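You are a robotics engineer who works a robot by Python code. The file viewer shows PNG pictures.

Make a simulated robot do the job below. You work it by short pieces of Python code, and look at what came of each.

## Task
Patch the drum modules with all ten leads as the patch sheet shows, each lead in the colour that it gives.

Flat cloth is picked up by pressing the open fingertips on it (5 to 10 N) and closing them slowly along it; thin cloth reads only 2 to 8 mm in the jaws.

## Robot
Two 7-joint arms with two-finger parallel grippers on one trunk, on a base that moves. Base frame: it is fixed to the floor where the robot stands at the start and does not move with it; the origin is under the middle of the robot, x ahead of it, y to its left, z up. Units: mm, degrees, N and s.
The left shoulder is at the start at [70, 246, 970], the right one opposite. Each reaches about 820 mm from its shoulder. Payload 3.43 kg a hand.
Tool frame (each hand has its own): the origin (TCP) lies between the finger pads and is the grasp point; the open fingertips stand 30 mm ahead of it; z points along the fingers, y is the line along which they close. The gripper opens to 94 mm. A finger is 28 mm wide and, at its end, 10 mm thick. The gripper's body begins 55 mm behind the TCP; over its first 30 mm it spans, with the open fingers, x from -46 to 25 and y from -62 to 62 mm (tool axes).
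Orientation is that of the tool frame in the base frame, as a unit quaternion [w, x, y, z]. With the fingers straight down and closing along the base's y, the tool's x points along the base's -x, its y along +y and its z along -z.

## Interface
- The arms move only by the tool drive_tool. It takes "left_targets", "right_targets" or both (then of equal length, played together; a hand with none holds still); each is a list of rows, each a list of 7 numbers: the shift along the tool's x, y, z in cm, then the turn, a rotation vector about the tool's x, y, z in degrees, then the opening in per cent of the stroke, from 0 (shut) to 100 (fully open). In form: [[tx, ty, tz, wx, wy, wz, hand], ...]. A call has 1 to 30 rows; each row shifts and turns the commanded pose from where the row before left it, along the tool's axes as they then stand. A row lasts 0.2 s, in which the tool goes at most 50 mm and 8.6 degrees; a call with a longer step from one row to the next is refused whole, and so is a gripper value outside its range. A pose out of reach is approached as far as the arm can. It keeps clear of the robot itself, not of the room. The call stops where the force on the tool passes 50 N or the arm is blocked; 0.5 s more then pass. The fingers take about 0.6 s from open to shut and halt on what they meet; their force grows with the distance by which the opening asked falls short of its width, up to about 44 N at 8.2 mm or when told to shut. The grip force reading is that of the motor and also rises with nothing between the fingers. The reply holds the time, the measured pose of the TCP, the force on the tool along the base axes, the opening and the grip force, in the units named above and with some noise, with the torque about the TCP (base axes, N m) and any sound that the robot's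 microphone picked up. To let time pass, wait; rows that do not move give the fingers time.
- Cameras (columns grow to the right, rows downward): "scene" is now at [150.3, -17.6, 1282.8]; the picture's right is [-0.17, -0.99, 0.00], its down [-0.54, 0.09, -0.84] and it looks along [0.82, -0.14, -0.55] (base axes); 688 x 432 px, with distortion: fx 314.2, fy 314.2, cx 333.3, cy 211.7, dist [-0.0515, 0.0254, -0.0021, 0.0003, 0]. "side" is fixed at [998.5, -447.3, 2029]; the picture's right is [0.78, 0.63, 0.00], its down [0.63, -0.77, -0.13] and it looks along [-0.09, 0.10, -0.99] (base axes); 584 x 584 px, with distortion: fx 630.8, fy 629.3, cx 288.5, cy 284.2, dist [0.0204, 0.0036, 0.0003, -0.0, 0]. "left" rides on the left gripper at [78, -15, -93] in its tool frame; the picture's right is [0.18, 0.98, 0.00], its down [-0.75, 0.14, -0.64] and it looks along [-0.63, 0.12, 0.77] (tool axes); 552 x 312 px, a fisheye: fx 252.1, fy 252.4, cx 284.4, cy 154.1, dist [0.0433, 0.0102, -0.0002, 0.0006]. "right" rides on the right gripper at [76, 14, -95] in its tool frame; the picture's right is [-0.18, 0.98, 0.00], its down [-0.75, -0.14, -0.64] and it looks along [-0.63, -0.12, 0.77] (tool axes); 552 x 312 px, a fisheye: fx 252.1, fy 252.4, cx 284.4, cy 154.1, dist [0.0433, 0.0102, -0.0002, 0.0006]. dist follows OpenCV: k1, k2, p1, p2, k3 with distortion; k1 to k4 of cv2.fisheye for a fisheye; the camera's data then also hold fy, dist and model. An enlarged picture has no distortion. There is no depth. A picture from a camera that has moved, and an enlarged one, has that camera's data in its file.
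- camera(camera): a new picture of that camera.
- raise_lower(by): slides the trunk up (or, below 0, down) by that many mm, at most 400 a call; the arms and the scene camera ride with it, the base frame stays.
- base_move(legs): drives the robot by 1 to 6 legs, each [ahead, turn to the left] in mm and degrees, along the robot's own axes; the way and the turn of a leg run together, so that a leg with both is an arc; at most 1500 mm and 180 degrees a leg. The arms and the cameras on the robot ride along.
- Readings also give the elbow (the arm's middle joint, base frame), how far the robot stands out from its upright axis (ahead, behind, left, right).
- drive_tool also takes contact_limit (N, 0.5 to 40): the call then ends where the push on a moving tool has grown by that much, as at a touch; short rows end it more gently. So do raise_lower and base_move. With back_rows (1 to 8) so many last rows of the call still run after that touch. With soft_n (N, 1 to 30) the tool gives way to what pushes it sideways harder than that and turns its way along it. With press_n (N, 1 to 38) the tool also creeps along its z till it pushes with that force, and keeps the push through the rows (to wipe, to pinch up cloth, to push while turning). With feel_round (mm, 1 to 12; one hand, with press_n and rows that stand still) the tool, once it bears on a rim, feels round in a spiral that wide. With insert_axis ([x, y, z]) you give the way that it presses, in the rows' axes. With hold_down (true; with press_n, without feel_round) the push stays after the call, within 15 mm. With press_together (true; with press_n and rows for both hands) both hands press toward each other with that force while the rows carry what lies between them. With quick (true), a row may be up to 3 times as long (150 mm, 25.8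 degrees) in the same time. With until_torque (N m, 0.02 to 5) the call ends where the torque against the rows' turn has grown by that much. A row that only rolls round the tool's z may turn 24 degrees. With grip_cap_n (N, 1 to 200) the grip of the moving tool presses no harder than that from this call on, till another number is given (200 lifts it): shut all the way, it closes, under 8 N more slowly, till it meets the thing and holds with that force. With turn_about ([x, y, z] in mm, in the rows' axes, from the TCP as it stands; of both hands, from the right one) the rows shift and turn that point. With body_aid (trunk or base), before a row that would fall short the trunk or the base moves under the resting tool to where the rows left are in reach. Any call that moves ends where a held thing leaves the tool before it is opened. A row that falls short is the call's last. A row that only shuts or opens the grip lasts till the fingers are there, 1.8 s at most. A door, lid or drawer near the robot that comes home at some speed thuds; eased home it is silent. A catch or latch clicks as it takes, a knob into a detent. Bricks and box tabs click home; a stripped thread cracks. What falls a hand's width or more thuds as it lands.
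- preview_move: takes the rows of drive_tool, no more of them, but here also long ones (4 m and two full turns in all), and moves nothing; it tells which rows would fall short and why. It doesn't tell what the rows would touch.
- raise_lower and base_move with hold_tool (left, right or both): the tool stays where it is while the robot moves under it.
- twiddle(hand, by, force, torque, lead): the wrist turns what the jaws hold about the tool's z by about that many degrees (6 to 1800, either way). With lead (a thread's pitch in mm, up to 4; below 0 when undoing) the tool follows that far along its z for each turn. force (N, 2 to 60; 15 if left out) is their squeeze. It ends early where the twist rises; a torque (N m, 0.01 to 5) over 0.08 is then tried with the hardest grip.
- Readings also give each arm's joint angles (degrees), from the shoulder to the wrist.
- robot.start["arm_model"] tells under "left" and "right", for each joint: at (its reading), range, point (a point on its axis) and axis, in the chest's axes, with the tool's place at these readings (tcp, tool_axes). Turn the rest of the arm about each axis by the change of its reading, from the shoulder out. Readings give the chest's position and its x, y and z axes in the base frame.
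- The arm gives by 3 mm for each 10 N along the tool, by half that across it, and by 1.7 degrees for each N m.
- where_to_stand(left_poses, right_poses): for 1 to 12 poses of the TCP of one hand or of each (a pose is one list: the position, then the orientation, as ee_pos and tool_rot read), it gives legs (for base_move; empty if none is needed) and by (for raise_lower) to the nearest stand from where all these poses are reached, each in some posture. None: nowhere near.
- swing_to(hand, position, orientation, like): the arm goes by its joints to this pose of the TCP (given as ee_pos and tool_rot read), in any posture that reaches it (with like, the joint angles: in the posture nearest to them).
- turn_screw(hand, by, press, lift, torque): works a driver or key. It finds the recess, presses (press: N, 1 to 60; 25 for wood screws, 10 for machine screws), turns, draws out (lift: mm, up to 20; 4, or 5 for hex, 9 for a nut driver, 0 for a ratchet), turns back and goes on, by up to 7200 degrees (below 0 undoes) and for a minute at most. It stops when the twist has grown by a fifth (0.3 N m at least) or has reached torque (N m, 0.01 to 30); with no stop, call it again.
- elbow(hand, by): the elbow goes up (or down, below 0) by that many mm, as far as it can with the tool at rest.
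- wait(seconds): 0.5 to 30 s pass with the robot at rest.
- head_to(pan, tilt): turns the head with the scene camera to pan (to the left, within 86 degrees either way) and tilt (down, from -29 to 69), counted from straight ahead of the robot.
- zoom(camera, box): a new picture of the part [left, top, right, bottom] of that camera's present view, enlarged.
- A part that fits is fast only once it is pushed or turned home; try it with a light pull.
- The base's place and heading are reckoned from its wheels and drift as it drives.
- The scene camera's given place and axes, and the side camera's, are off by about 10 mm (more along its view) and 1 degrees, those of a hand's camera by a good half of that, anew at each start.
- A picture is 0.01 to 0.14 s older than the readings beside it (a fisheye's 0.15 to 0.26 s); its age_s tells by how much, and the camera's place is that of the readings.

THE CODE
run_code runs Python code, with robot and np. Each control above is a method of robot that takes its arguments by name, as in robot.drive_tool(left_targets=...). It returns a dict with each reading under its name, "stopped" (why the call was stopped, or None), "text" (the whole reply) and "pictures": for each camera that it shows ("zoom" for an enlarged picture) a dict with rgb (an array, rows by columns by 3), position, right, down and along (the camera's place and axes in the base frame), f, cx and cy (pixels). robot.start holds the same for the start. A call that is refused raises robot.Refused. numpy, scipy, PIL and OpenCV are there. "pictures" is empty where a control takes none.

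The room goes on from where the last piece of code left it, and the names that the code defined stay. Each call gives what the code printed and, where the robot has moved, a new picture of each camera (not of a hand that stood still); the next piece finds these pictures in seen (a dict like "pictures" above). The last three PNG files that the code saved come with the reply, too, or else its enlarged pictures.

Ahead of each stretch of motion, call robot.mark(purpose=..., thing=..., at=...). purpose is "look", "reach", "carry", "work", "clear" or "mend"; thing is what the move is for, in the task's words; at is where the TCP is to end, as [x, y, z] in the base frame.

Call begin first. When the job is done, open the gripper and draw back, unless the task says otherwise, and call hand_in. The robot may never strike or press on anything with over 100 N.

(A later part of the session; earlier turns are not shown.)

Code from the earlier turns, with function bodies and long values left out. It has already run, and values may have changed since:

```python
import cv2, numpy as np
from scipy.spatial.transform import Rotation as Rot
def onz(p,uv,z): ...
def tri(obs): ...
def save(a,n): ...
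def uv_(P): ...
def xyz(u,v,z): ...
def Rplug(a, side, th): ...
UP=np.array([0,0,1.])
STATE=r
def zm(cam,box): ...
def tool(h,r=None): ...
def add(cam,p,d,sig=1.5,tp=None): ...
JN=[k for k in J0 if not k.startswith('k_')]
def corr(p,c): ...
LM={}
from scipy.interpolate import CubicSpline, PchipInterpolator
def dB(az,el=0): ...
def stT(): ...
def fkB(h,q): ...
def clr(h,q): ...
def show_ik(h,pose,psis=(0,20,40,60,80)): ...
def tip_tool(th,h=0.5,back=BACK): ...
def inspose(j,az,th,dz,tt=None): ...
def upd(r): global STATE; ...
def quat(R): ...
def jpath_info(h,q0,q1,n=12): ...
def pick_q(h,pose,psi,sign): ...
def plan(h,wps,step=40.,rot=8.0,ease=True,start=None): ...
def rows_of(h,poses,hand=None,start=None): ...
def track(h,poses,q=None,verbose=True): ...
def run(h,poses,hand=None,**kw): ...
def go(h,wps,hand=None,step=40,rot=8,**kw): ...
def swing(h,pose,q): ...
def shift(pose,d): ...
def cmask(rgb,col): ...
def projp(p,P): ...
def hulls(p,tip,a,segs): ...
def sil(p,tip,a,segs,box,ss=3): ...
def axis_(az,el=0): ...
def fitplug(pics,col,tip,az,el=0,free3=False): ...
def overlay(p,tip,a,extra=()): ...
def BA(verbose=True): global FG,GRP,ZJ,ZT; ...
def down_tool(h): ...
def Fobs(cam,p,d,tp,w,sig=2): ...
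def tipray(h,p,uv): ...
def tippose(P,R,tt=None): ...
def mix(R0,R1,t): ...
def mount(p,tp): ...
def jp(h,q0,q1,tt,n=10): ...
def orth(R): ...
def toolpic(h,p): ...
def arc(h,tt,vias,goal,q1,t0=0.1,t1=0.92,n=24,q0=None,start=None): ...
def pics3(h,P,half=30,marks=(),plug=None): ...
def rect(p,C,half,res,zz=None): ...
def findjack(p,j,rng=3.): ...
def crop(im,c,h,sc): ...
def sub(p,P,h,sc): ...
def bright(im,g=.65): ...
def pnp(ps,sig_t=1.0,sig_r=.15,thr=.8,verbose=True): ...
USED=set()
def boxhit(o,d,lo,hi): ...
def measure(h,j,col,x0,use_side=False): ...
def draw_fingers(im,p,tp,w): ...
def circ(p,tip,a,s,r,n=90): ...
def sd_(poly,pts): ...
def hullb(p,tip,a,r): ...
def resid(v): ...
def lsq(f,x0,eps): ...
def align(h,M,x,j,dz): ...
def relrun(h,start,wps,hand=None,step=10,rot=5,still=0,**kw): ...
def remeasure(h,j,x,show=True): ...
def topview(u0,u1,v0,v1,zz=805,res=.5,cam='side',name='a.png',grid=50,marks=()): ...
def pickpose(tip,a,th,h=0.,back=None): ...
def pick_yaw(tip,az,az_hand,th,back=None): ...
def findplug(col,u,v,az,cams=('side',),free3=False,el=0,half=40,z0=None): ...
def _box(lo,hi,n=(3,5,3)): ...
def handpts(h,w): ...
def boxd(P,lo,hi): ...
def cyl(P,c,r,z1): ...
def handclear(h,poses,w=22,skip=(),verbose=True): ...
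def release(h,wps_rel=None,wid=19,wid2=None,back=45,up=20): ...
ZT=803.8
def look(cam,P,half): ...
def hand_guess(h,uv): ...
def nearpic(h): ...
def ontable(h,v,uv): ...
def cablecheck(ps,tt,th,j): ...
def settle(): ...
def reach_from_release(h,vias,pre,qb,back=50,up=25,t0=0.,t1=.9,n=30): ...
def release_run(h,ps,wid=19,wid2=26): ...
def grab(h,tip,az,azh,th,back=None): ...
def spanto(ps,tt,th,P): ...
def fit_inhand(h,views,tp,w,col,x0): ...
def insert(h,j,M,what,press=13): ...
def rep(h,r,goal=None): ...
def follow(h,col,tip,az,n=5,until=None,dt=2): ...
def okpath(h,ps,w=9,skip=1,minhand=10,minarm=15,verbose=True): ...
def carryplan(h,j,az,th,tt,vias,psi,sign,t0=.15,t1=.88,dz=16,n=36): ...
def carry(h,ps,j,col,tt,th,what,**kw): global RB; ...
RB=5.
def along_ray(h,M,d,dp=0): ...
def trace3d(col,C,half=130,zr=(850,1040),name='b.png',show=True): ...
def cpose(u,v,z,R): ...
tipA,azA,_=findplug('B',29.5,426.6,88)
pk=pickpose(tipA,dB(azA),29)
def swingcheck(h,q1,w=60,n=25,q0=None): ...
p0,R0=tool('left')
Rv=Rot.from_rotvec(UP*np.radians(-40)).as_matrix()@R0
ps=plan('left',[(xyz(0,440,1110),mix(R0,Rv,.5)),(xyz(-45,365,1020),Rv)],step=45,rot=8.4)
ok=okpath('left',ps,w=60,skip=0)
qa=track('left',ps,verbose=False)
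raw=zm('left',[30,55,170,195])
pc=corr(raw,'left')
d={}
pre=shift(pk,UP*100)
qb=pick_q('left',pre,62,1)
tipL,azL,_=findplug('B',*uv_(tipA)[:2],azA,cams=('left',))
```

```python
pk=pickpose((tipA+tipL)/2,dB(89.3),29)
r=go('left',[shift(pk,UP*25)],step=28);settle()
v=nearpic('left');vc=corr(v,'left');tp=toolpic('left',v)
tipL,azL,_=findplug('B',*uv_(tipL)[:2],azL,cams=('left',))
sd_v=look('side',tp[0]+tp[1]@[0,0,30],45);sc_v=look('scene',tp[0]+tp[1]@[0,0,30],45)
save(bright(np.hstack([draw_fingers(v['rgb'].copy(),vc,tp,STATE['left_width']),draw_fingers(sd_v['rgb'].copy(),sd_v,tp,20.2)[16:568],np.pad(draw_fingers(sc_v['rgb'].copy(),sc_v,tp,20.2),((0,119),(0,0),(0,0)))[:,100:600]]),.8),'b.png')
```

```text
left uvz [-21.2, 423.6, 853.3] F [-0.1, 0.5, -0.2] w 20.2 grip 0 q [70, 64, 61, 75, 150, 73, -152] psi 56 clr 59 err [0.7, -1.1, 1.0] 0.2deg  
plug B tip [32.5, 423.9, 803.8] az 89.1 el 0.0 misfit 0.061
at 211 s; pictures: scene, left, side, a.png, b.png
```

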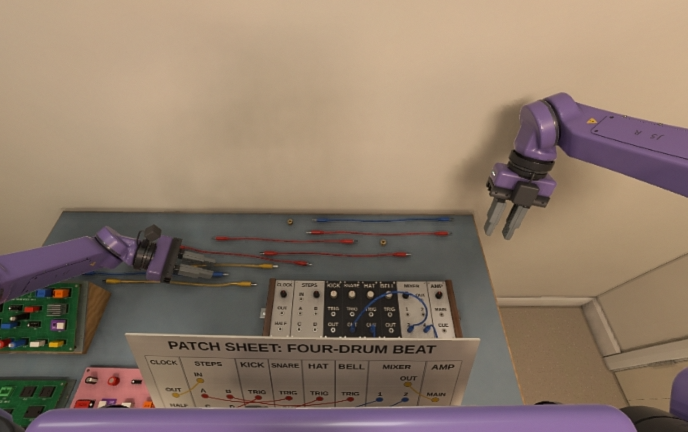

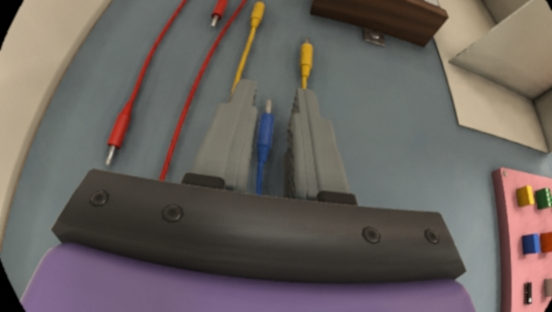

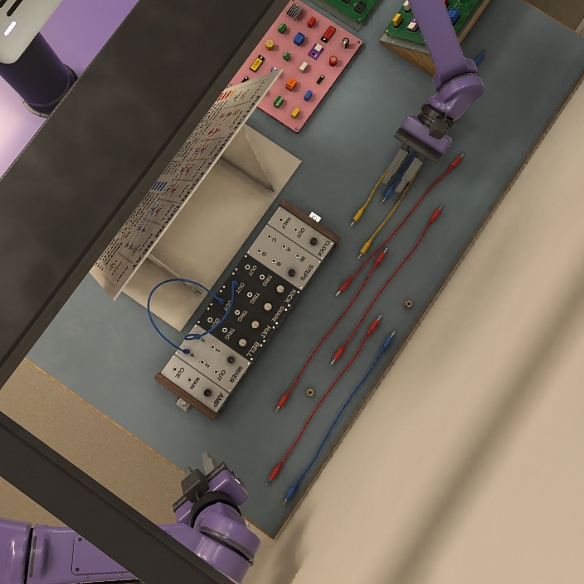

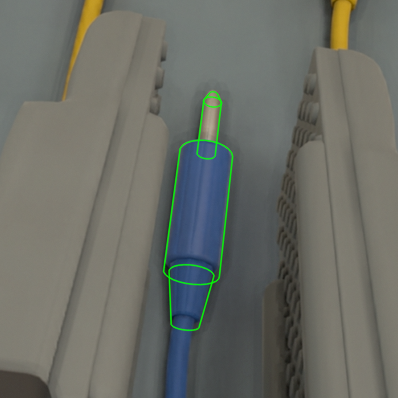

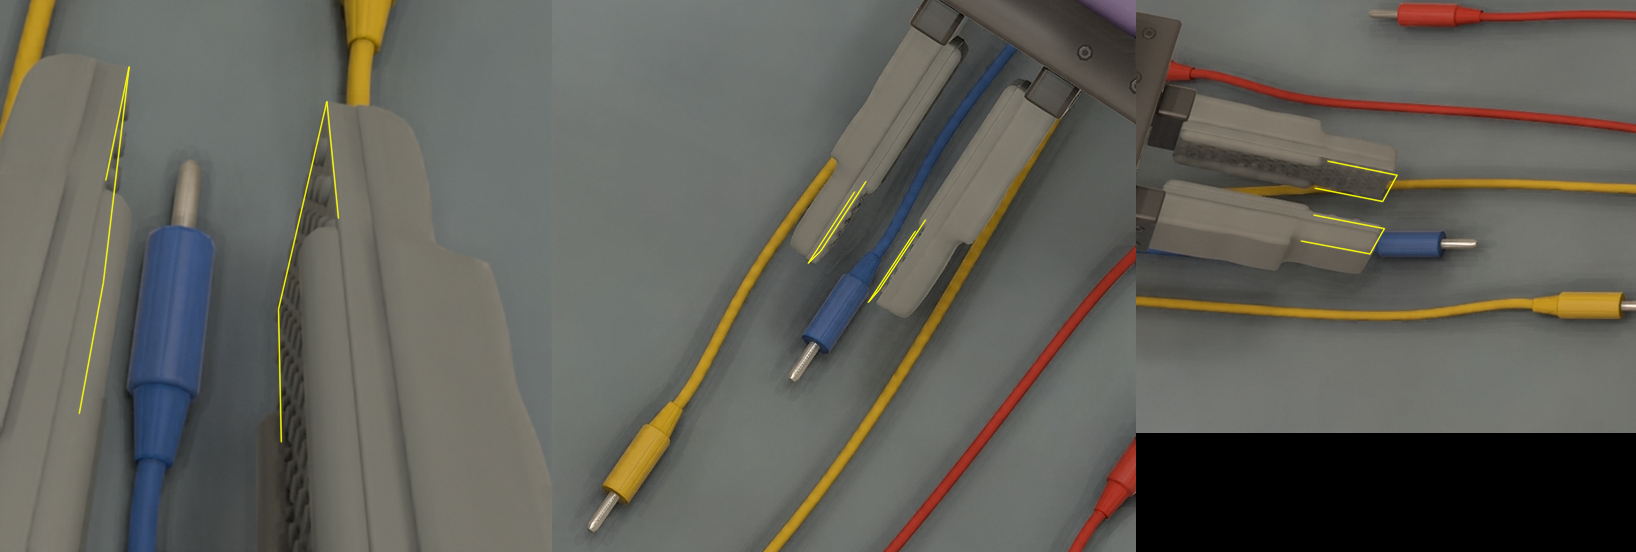

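```python
TT=grab('left',tipL,azL,azL,29,back=19)
```

```text
hand clearance (mm, part, thing, row): [(13, 'body', 'table', 0)]
left uvz [-20.4, 424.6, 827.6] F [0.0, 0.2, 0.0] w 20.2 grip 0 q [61, 61, 69, 69, 148, 74, -153] psi 57 clr 34  
left uvz [-20.1, 424.6, 826.9] F [-0.1, -0.4, 0.9] w 8.9 grip 24 q [61, 61, 69, 69, 148, 74, -153] psi 57 clr 33  
corner [ -1.7 422.7 800.5]
at 214 s; pictures: scene, left, side, a.png
```

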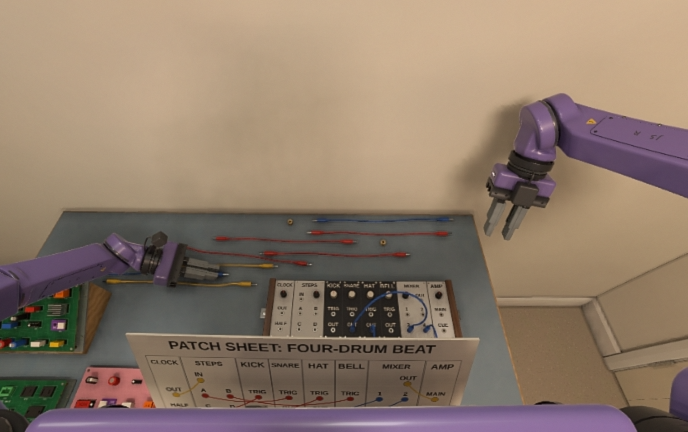

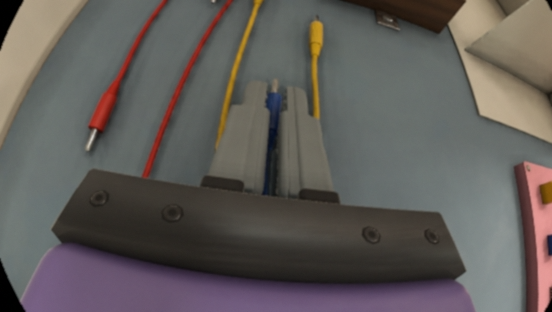

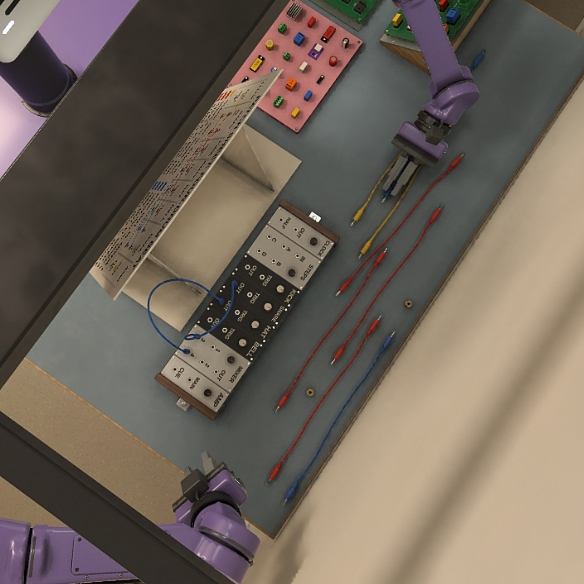

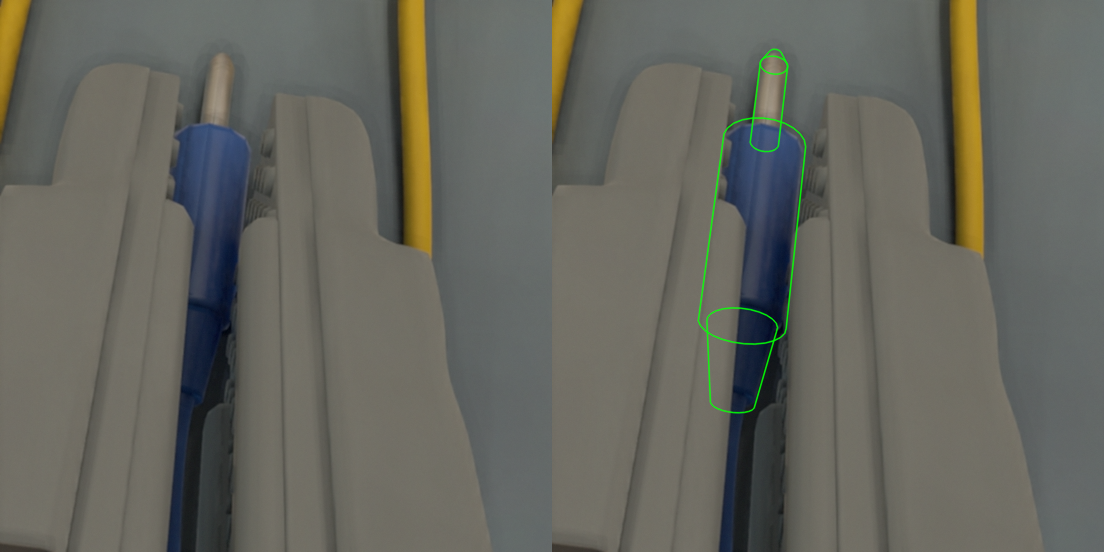

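```python
settle();rep('left',STATE)
top=tippose(xyz(45,345,1035),Rplug(-UP,dB(60),30),TT);qb=pick_q('left',top,45,1);print(qb.round())
wps=arc('left',TT,[xyz(28,424,850),xyz(10,420,960),xyz(15,395,1030)],top,qb,t0=.1,t1=.9,n=30)
ps=plan('left',wps,step=36,rot=8.4)
if okpath('left',ps) and STATE['left_finger_force']>35:
    robot.mark(purpose='carry',thing='third blue lead to KICK OUT',at=inspose('KO',-20,30,-14)[0].round().tolist())
    r=run('left',ps);r=upd(robot.wait(seconds=1));Q=trace3d('B',xyz(-20,330,940),half=170,zr=(800,1140))
```

```text
left uvz [-20.1, 424.6, 827.0] F [0.0, 0.5, 1.4] w 8.9 grip 25 q [61, 61, 69, 69, 148, 74, -153] psi 57 clr 33  
[139.  31.  37. 123.  88. 101. -31.]
NOT OK rows 18 arm clr 24 limit margin 17 (joint,row) (5, 0) step 10 end q [127, 41, 50, 123, 71, 117, -33] psi 60 hand [(7, 'wrist', 'wall', 6)]
at 215 s; pictures: scene, side
```

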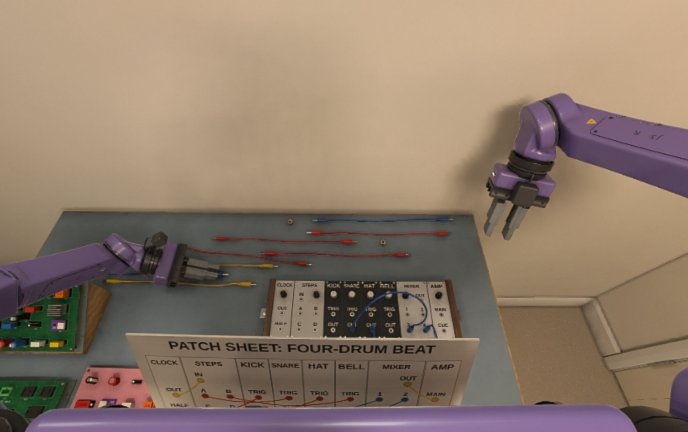

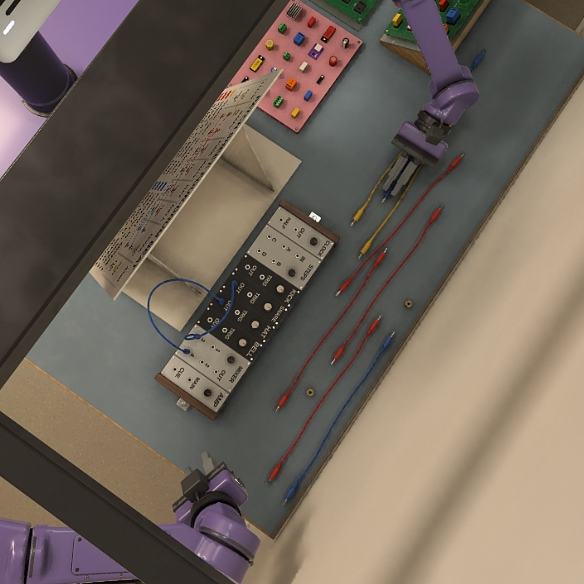

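```python
r=upd(robot.drive_tool(left_targets=[[0,0,0,0,0,0,0]]));rep('left',r)
def arc2(h,tt,vias,goal,t0=.1,t1=.9,n=30,blend=None,q1=None,start=None,q0=None):
    """like arc, but the orientation goes the short way (blend 0) or part way toward the joint-linear one"""
    p0,R0=start or tool(h)
    P=np.array([p0+R0@tt]+list(vias)+[goal[0]+goal[1]@tt]);s=np.r_[0,np.cumsum(np.linalg.norm(np.diff(P,axis=0),axis=1)**.7)];s/=s[-1];f=PchipInterpolator(s,P);out=[]
    J=arc(h,tt,vias,goal,q1,t0,t1,n,q0=q0,start=start) if blend else None
    for i,t in enumerate(np.linspace(0,1,n+1)[1:]):
        w=np.clip((t-t0)/(t1-t0),0,1);w=.5*w+.5*w*w*(3-2*w);R=mix(R0,goal[1],w)
        if blend: R=mix(R,J[i][1],blend)
        out.append((f(t)-R@tt,R))
    return out
for bl in(0,.3,.5):
    ps=plan('left',arc2('left',TT,[xyz(28,423,850),xyz(12,412,960),xyz(15,385,1030)],top,blend=bl,q1=qb),step=36,rot=8.4);okpath('left',ps)
```

```text
left uvz [-20.1, 424.6, 827.0] F [-0.3, 0.2, 0.4] w 8.9 grip 24 q [61, 61, 69, 69, 148, 74, -153] psi 57 clr 33  
OK rows 14 arm clr 50 limit margin 17 (joint,row) (5, 0) step 19 end q [118, 46, 60, 123, 60, 128, -37] psi 69 hand []
OK rows 15 arm clr 49 limit margin 17 (joint,row) (5, 0) step 15 end q [118, 46, 60, 123, 60, 128, -37] psi 69 hand []
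OK rows 15 arm clr 50 limit margin 17 (joint,row) (5, 0) step 13 end q [123, 44, 55, 123, 66, 122, -35] psi 65 hand []
at 215 s; pictures: scene, side
```

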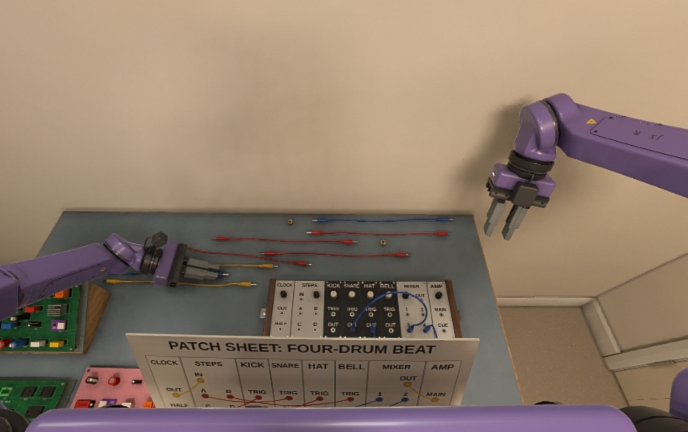

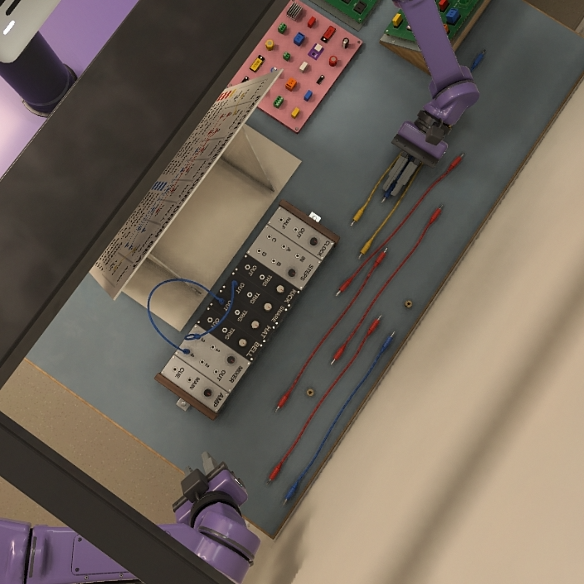

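```python
ps=plan('left',arc2('left',TT,[xyz(28,423,850),xyz(12,412,960),xyz(15,385,1030)],top,blend=.5,q1=qb),step=36,rot=8.4)
if okpath('left',ps):
    robot.mark(purpose='carry',thing='third blue lead to KICK OUT',at=inspose('KO',-20,30,-14)[0].round().tolist())
    r=run('left',ps,grip_cap_n=200);r=upd(robot.wait(seconds=1));Q=trace3d('B',xyz(-20,330,940),half=170,zr=(800,1140))
```

```text
OK rows 15 arm clr 50 limit margin 17 (joint,row) (5, 0) step 13 end q [123, 44, 55, 123, 66, 122, -35] psi 65 hand []
left uvz [63.7, 357.9, 1085.6] F [0.8, -0.3, 0.3] w 8.9 grip 24 q [121, 45, 57, 122, 64, 124, -36] psi 66 clr 107 err [-0.9, 1.6, -1.5] 0.2deg
at 220 s; pictures: scene, left, side, b.png, a.png
```

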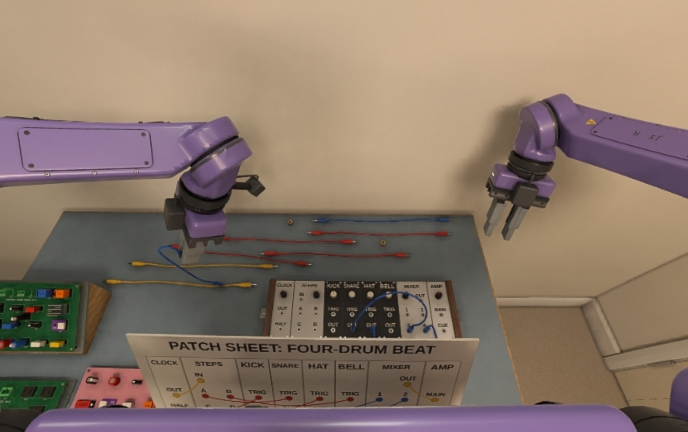

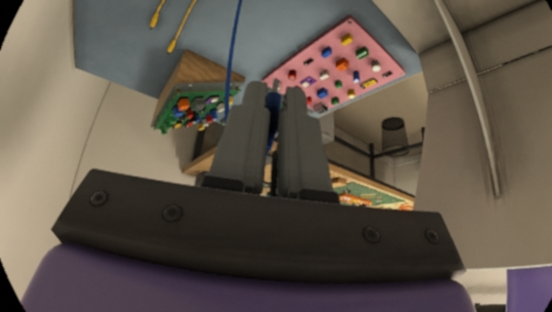

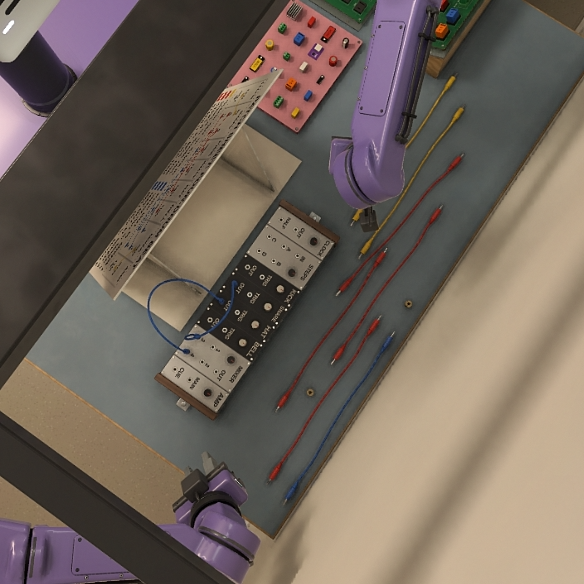

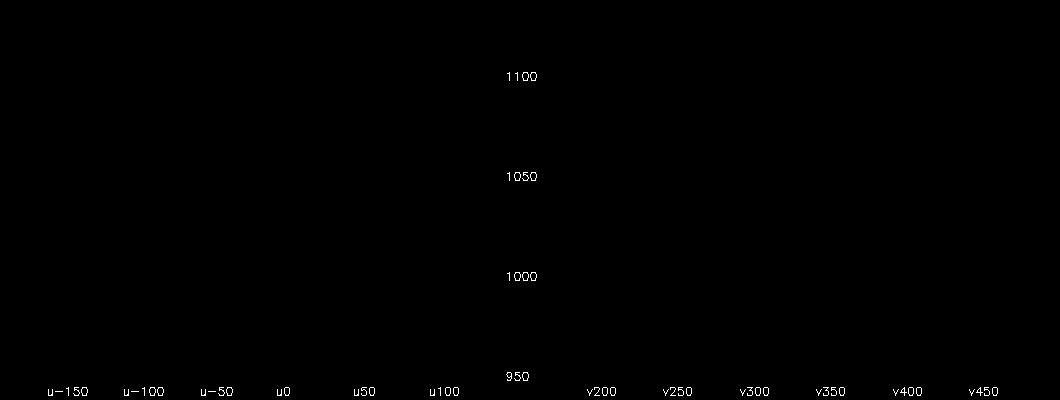

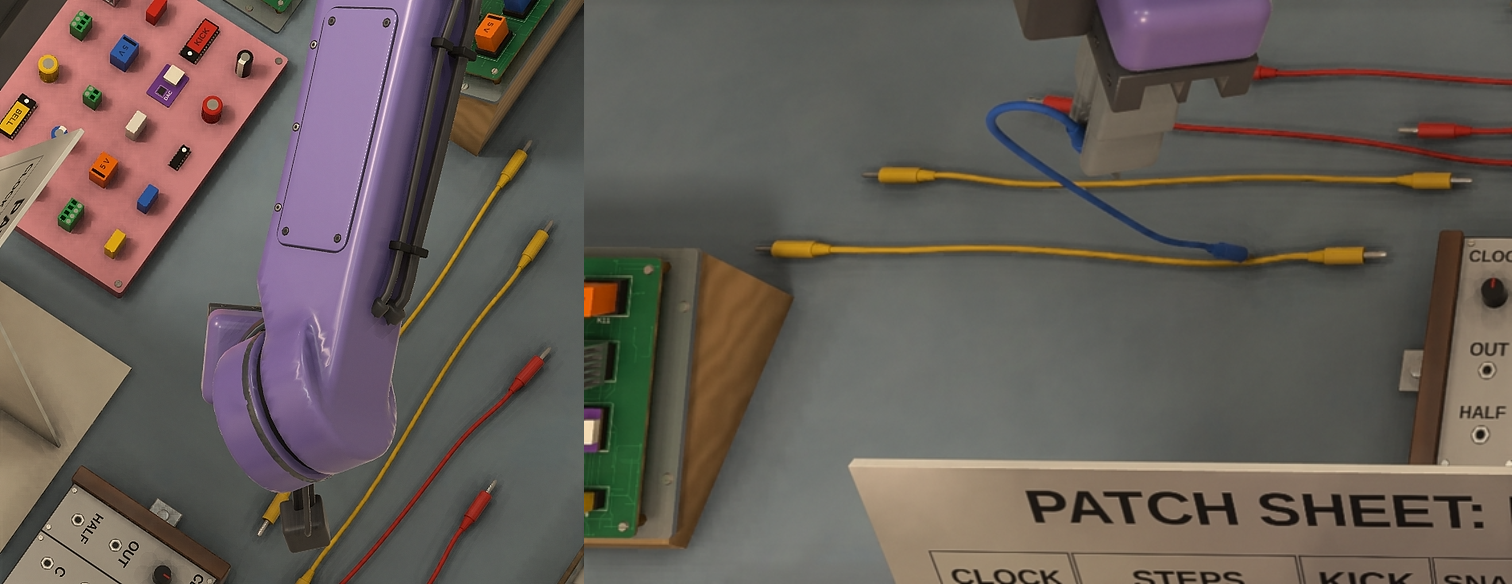

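```python
wv=corr(zm('left',[0,0,552,312]),'left');sv=look('scene',xyz(10,390,830),60)
save(bright(np.hstack([wv['rgb'],np.pad(sv['rgb'],((0,119),(0,0),(0,0)))]),.8),'a.png')
```

```text
at 220 s; pictures: a.png
```

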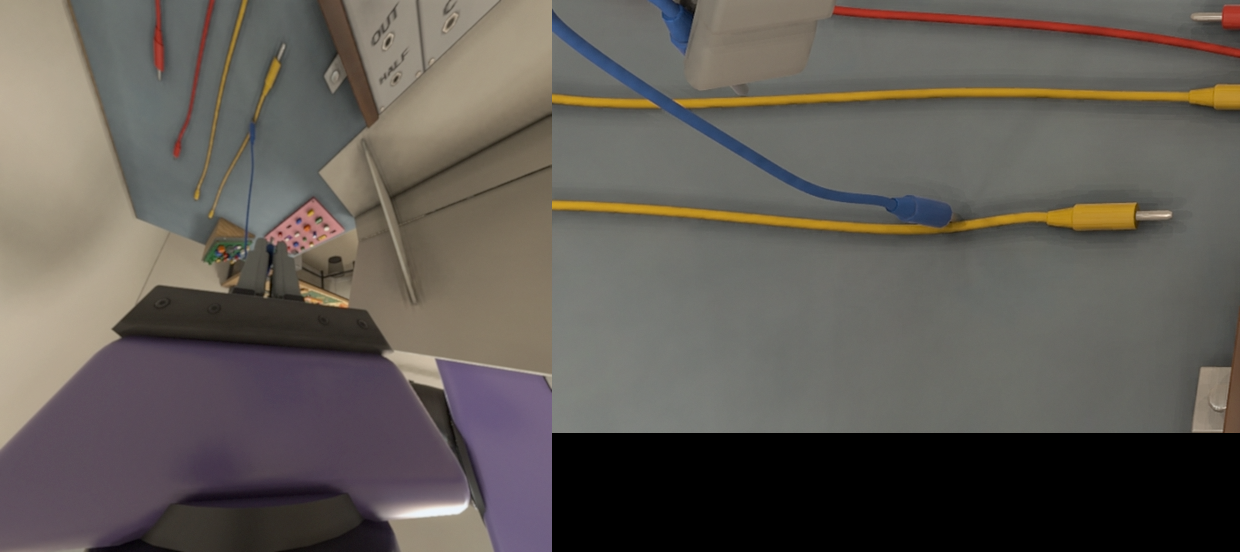

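```python
X_,e=tri([(sv,(890-552,203)),(wv,(253,143))]);print('taper end',uv_(X_).round(),e)
X_,e=tri([(sv,(945-552,215)),(wv,(253,123))]);print('barrel front',uv_(X_).round(),e)
p,R=tool('left');print(uv_(p+R@TT).round())
Rh=Rplug(-UP,dB(55),30)
ps=plan('left',[tippose(xyz(45,345,1062),R,TT),tippose(xyz(35,300,1068),Rh,TT)],step=18,rot=6)
if okpath('left',ps):
    r=run('left',ps);r=upd(robot.wait(seconds=1.5))
    wv=corr(zm('left',[0,0,552,312]),'left');sv=look('scene',xyz(0,320,860),90)
    save(bright(np.hstack([wv['rgb'],np.pad(sv['rgb'],((0,119),(0,0),(0,0)))]),.8),'a.png')
```

```text
taper end [ 14. 387. 850.] [0.2, 0.2]
barrel front [ 20. 396. 813.] [0.3, 0.3]
[  44.  347. 1033.]
OK rows 6 arm clr 74 limit margin 13 (joint,row) (4, 5) step 3 end q [126, 52, 59, 131, 65, 132, -34] psi 69 hand []
left uvz [53.0, 312.1, 1122.1] F [-0.1, 0.1, 0.1] w 8.9 grip 24 q [128, 52, 57, 131, 66, 130, -33] psi 68 clr 73 err [-0.6, -1.0, 2.0] 0.1deg
at 223 s; pictures: scene, left, side, a.png
```

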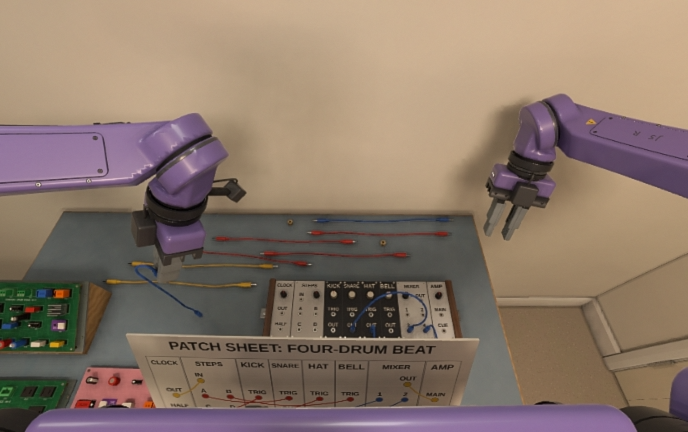

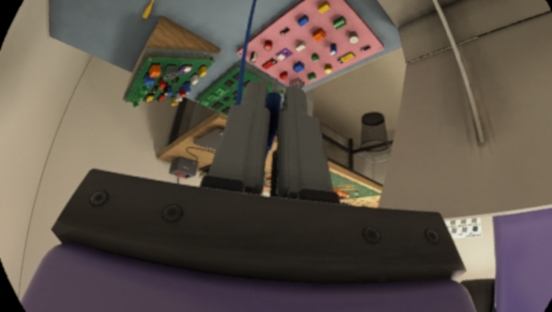

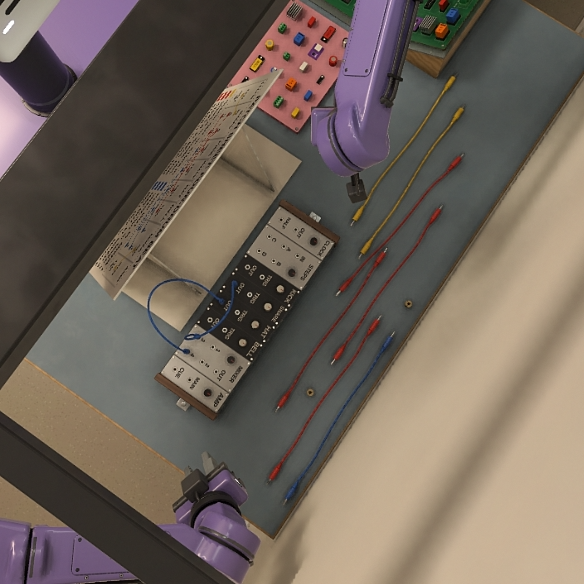

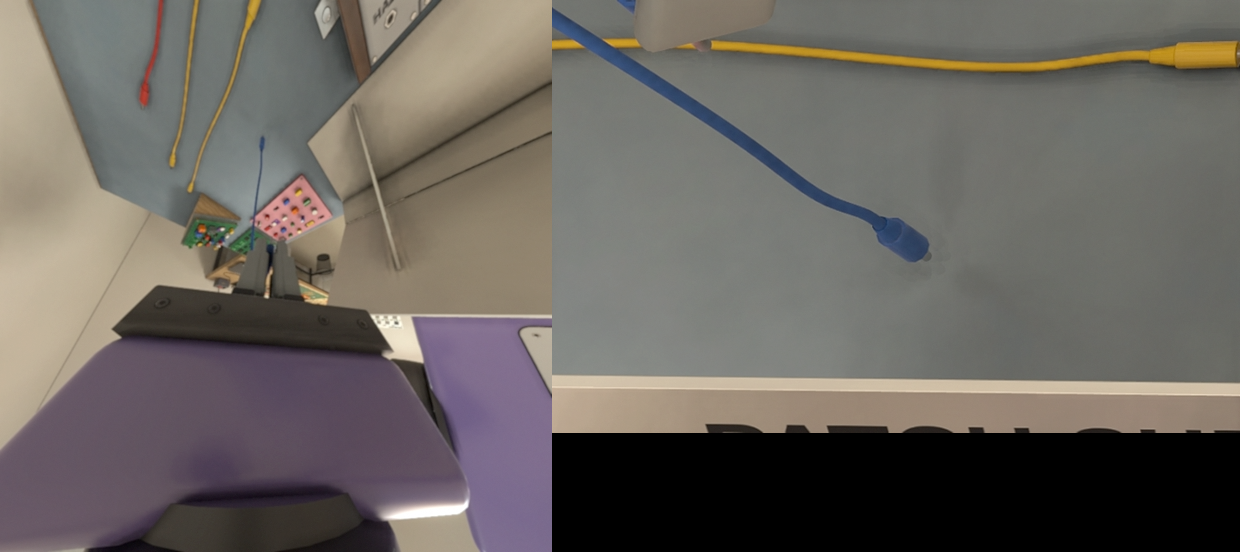

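```python
X_,e=tri([(sv,(927-552,256)),(wv,(263,135))]);print('hanging tip',uv_(X_).round(),e)
Rk=Rplug(-UP,dB(-15),31);hov=tippose(LM['KO']+UP*18,Rk,TT)
wps=[tippose(xyz(5,297,1045),Rh,TT),tippose(xyz(20,297,1022),Rh,TT),tippose(xyz(100,303,992),mix(Rh,Rk,.3),TT),tippose(xyz(205,300,930),mix(Rh,Rk,.75),TT),tippose(xyz(280,290,885),Rk,TT),hov]
ps=plan('left',wps,step=24,rot=7);spanto(ps,TT,30,xyz(18,308,804))
M=carry('left',ps,'KO','B',TT,31,'third blue lead to KICK OUT')
topview(-80,200,200,420,res=.5,name='b.png');None
```

```text
hanging tip [ -5. 318. 817.] [0.0, 0.0]
cable span [311, 297, 275, 261, 255, 252, 251, 249, 248, 248, 251, 257, 267, 278, 289, 296, 298, 298]
OK rows 17 arm clr 33 limit margin 11 (joint,row) (4, 1) step 8 end q [78, 24, 74, 102, 82, 85, 61] psi 88 hand [(26, 'fing', 'SO', 15)]
left uvz [287.8, 309.2, 914.1] F [-0.1, -0.7, -0.3] w 8.9 grip 25 q [72, 25, 80, 103, 75, 91, 60] psi 94 clr 26 err [-0.9, 0.1, -1.3] 0.3deg  
pnp 10 jacks [0.91, -0.23, -1.72, -0.06, 0.04, -0.04] rms 0.47
pnp 9 jacks [0.31, -0.01, 0.15, -0.0, -0.0, -0.0] rms 0.54
in hand: tip [10.2, 1.9, 51.0] pitch 36.0 yaw 3.6 score 26.0 free 0.8
tip minus jack (u,v,z) [-0.6, 7.42, 19.85] lean u,v deg [2.0, 5.8] | tool by jacks minus reading [0.3, 1.0, 0.5]
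at 228 s; pictures: scene, left, side, a.png, b.png
```

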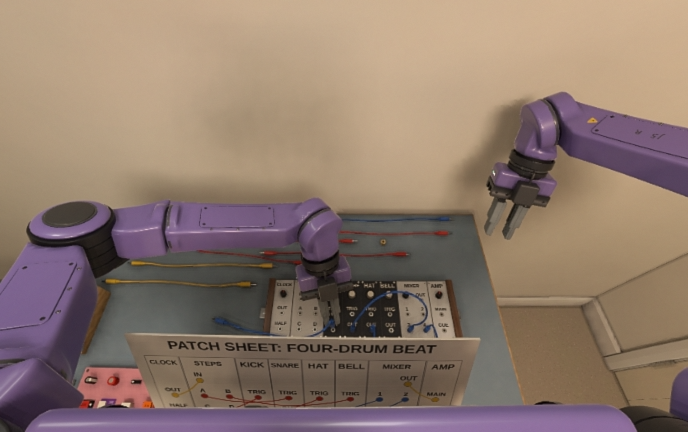

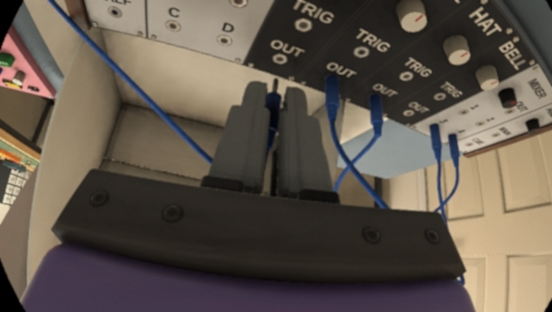

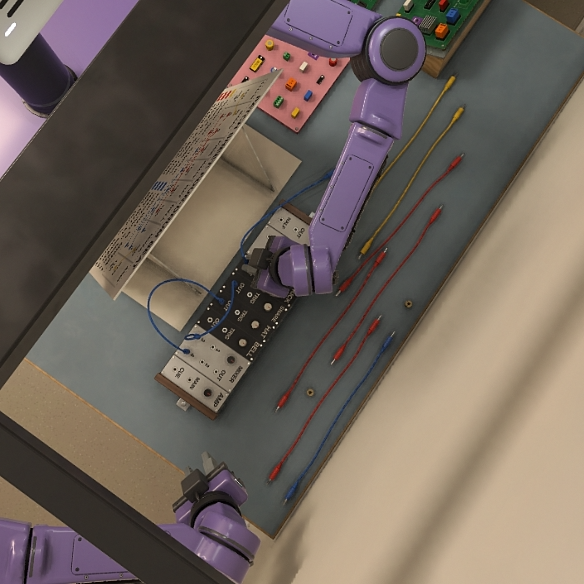

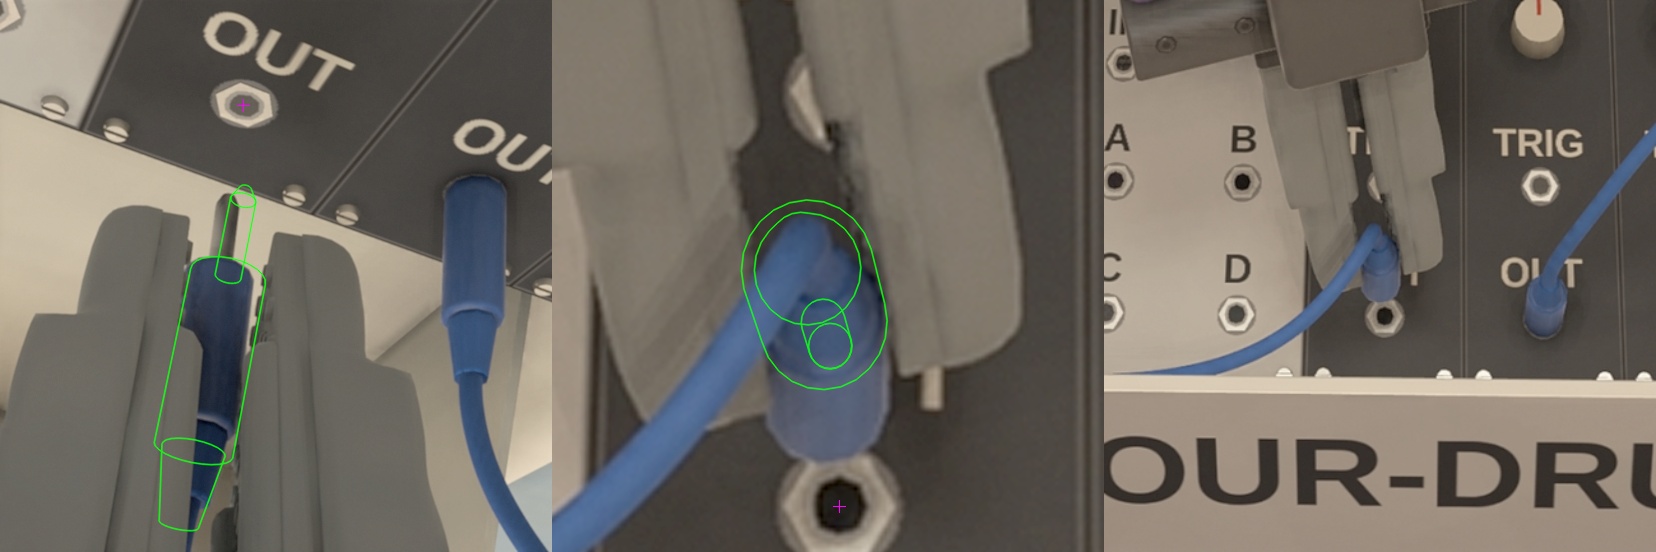

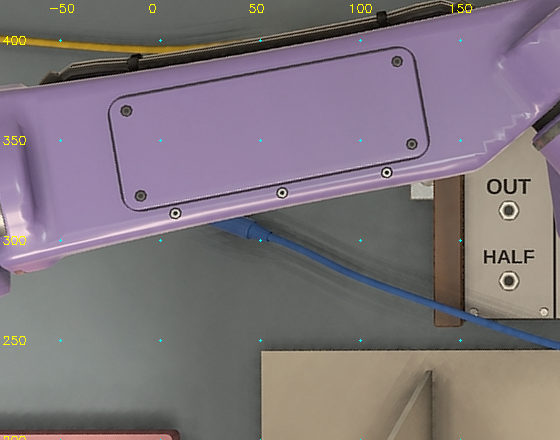

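```python
def cmask(rgb,col,thr=None):
    f=rgb.astype(float)+4;r,g,b=f[...,0],f[...,1],f[...,2]
    if col=='B': s=((b-r)/(b+r)-BTHR)/0.12
    elif col=='R': s=((r-g)/(r+g)-0.22)/0.15
    else: s=np.minimum(((g-b)/(g+b)-0.28)/0.15,(r-b)/(r+b)*5)
    return np.clip(s+.5,0,1)
BTHR=.22
_measure0=measure
def measure(h,j,col,x0):
    global BTHR,RB
    BTHR=.09;RB=4.8
    try: return _measure0(h,j,col,x0)
    finally: BTHR=.22;RB=5.
r=upd(robot.elbow(hand='left',by=110));rep('left',r);settle()
M=measure('left','KO','B',[*TT,30,0])
```

```text
left uvz [287.4, 309.4, 914.3] F [0.5, -0.9, -0.2] w 8.9 grip 24 q [98, 15, 53, 103, 110, 65, 59] psi 62 clr 63  
pnp 10 jacks [0.86, 0.06, -1.57, -0.06, 0.03, -0.05] rms 0.51
pnp 9 jacks [0.36, -0.15, 0.06, -0.0, -0.0, -0.0] rms 0.35
in hand: tip [6.0, 0.3, 56.9] pitch 29.3 yaw 1.2 score 45.7 free 5.5
tip minus jack (u,v,z) [-0.39, 0.65, 17.01] lean u,v deg [1.4, -1.3] | tool by jacks minus reading [0.3, 0.8, 0.6]
at 230 s; pictures: scene, side, a.png
```

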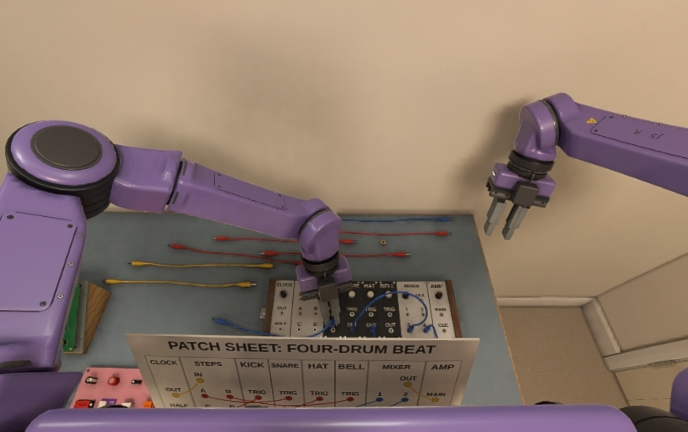

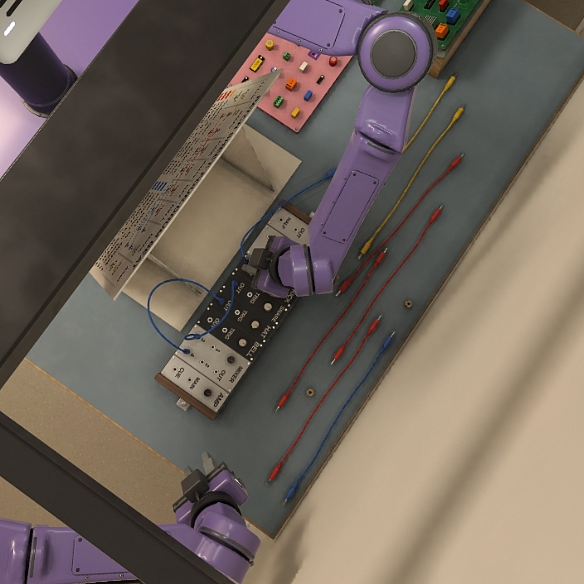

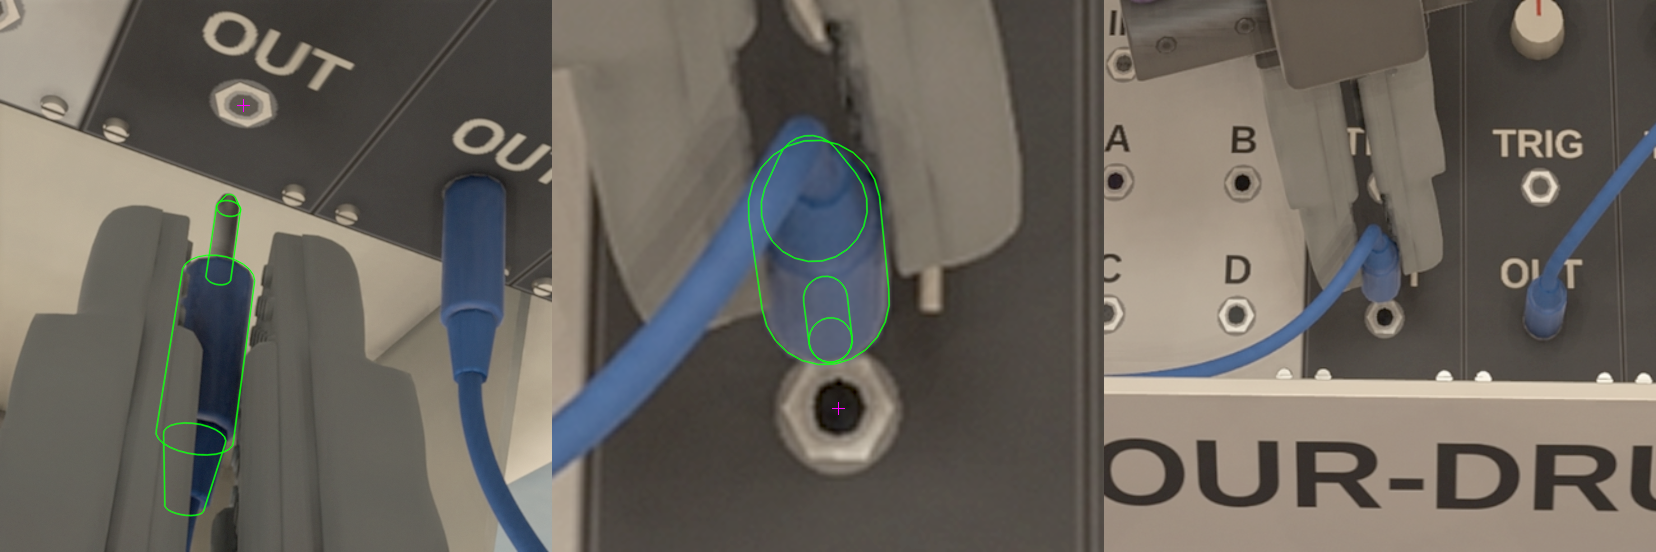

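```python
M['x'][4]=.4
M2=insert('left','KO',M,'blue plug into KICK OUT')
```

```text
left uvz [289.0, 307.3, 901.2] F [0.1, -0.1, -0.8] w 8.9 grip 24 q [96, 13, 52, 102, 109, 62, 61] psi 62 clr 60  
tip minus jack [0.22, 0.05, 3.93] lean [-0.0, -0.1] | by jacks minus reading [0.3, 1.1, 1.0]
left uvz [288.5, 308.6, 884.2] F [-0.2, 0.0, 0.4] w 8.9 grip 24 q [93, 13, 51, 99, 109, 63, 58] psi 63 clr 51 ['the left tool went since the first touch: [1.1, 0.3, -6.7]', 'heard: snap', 'stopped in row 3 (left hand): it sank and bears again, or is held from two sides; the commanded pose is now th'] STOPPED
235.3
tip minus jack [0.3, -0.2, -14.0] lean [0.3, -2.1] | by jacks minus reading [0.6, 1.4, -0.8]
at 235 s; pictures: scene, left, side, a.png
```

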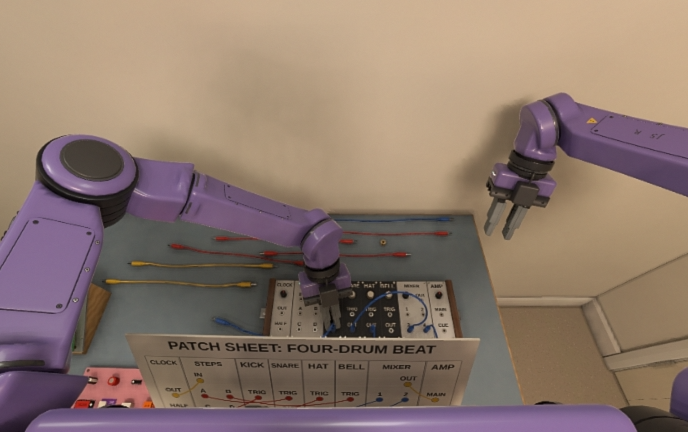

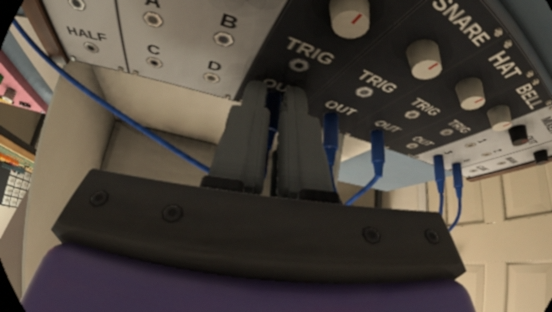

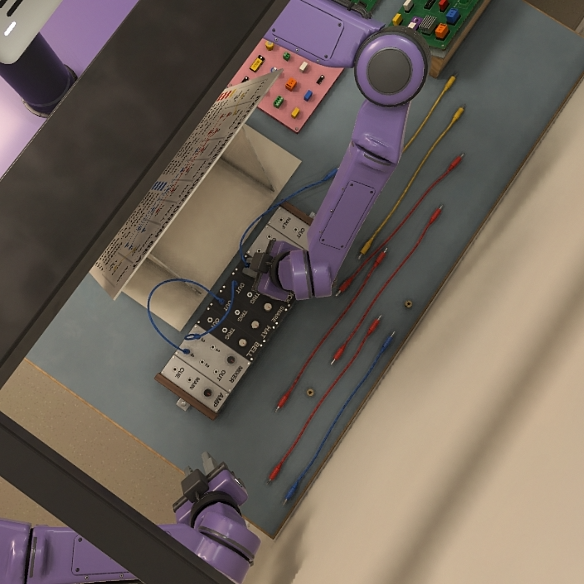

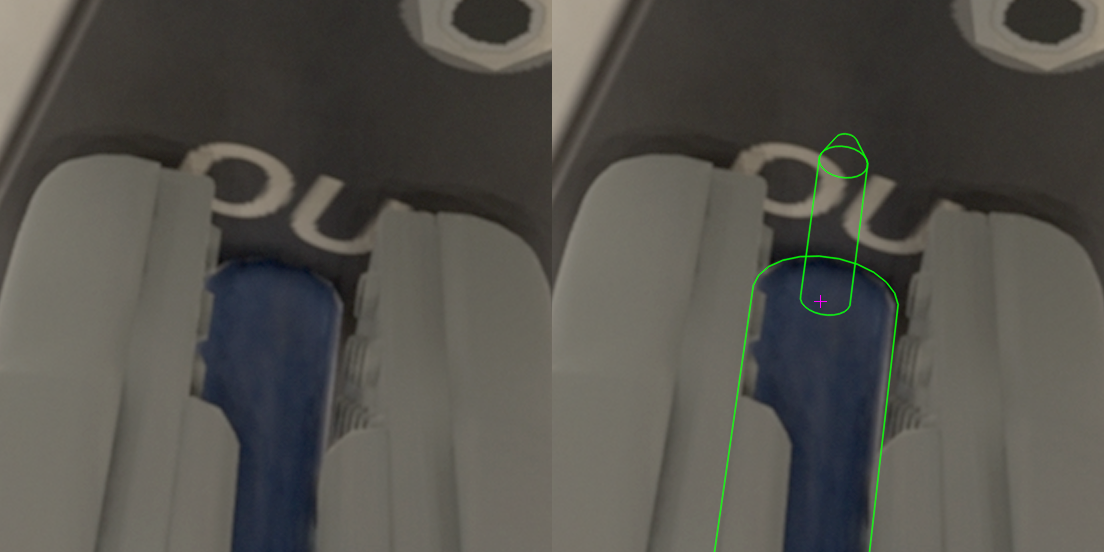

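```python
g_=uv_(onz(corr(seen['scene'],'scene'),(211,319),ZT));print(g_)
tipB,azB,_=findplug('B',g_[0],g_[1],-70,cams=('scene',))
for azh in(azB,azB-10,azB-20):
    for th in(36,39,42,45):
        print(round(azh),th,handclear('left',[pick_yaw(tipB,azB,azh,th,21)],24,verbose=False)[:4])
show_ik('left',pick_yaw(tipB,azB,azB,42,21),(30,45,60))
```

```text
[ 11.40122264 314.1479293  803.8       ]
plug B tip [11.2, 316.8, 803.8] az -74.0 el 0.0 misfit 0.068
-74 36 [(0, 'body', 'case', 0), (1, 'body', 'gusset', 0), (6, 'wrist', 'case', 0), (16, 'wrist', 'gusset', 0)]
-74 39 [(0, 'body', 'case', 0), (3, 'body', 'gusset', 0), (13, 'wrist', 'case', 0), (18, 'wrist', 'gusset', 0)]
-74 42 [(3, 'body', 'case', 0), (7, 'body', 'gusset', 0), (19, 'wrist', 'case', 0), (21, 'wrist', 'gusset', 0)]
-74 45 [(6, 'body', 'case', 0), (12, 'body', 'gusset', 0), (25, 'wrist', 'case', 0), (25, 'wrist', 'gusset', 0)]
-84 36 [(0, 'body', 'case', 0), (6, 'wrist', 'case', 0), (11, 'body', 'gusset', 0), (14, 'body', 'knob', 0)]
-84 39 [(0, 'body', 'case', 0), (13, 'body', 'gusset', 0), (13, 'wrist', 'case', 0), (20, 'body', 'knob', 0)]
-84 42 [(3, 'body', 'case', 0), (15, 'body', 'gusset', 0), (19, 'wrist', 'case', 0), (26, 'body', 'knob', 0)]
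-84 45 [(6, 'body', 'case', 0), (18, 'body', 'gusset', 0), (25, 'wrist', 'case', 0)]
-94 36 [(0, 'body', 'case', 0), (6, 'wrist', 'case', 0), (17, 'wrist', 'knob', 0), (22, 'body', 'knob', 0)]
-94 39 [(0, 'body', 'case', 0), (13, 'wrist', 'case', 0), (21, 'wrist', 'knob', 0), (25, 'body', 'gusset', 0)]
-94 42 [(3, 'body', 'case', 0), (19, 'wrist', 'case', 0), (26, 'body', 'gusset', 0), (27, 'wrist', 'knob', 0)]
-94 45 [(7, 'body', 'case', 0), (25, 'wrist', 'case', 0), (28, 'body', 'gusset', 0)]
  psi 30 [99, -9, 20, 115, -78, -81, 39] clear 61
  psi 45 [93, 4, 27, 115, -81, -96, 42] clear 48
  psi 45 [93, 4, 27, 115, 41, 96, 163] clear 48
  psi 60 [86, 15, 35, 115, -83, -111, 44] clear 37
  psi 60 [86, 15, 35, 115, 25, 111, 152] clear 37
at 235 s; pictures: a.png
```

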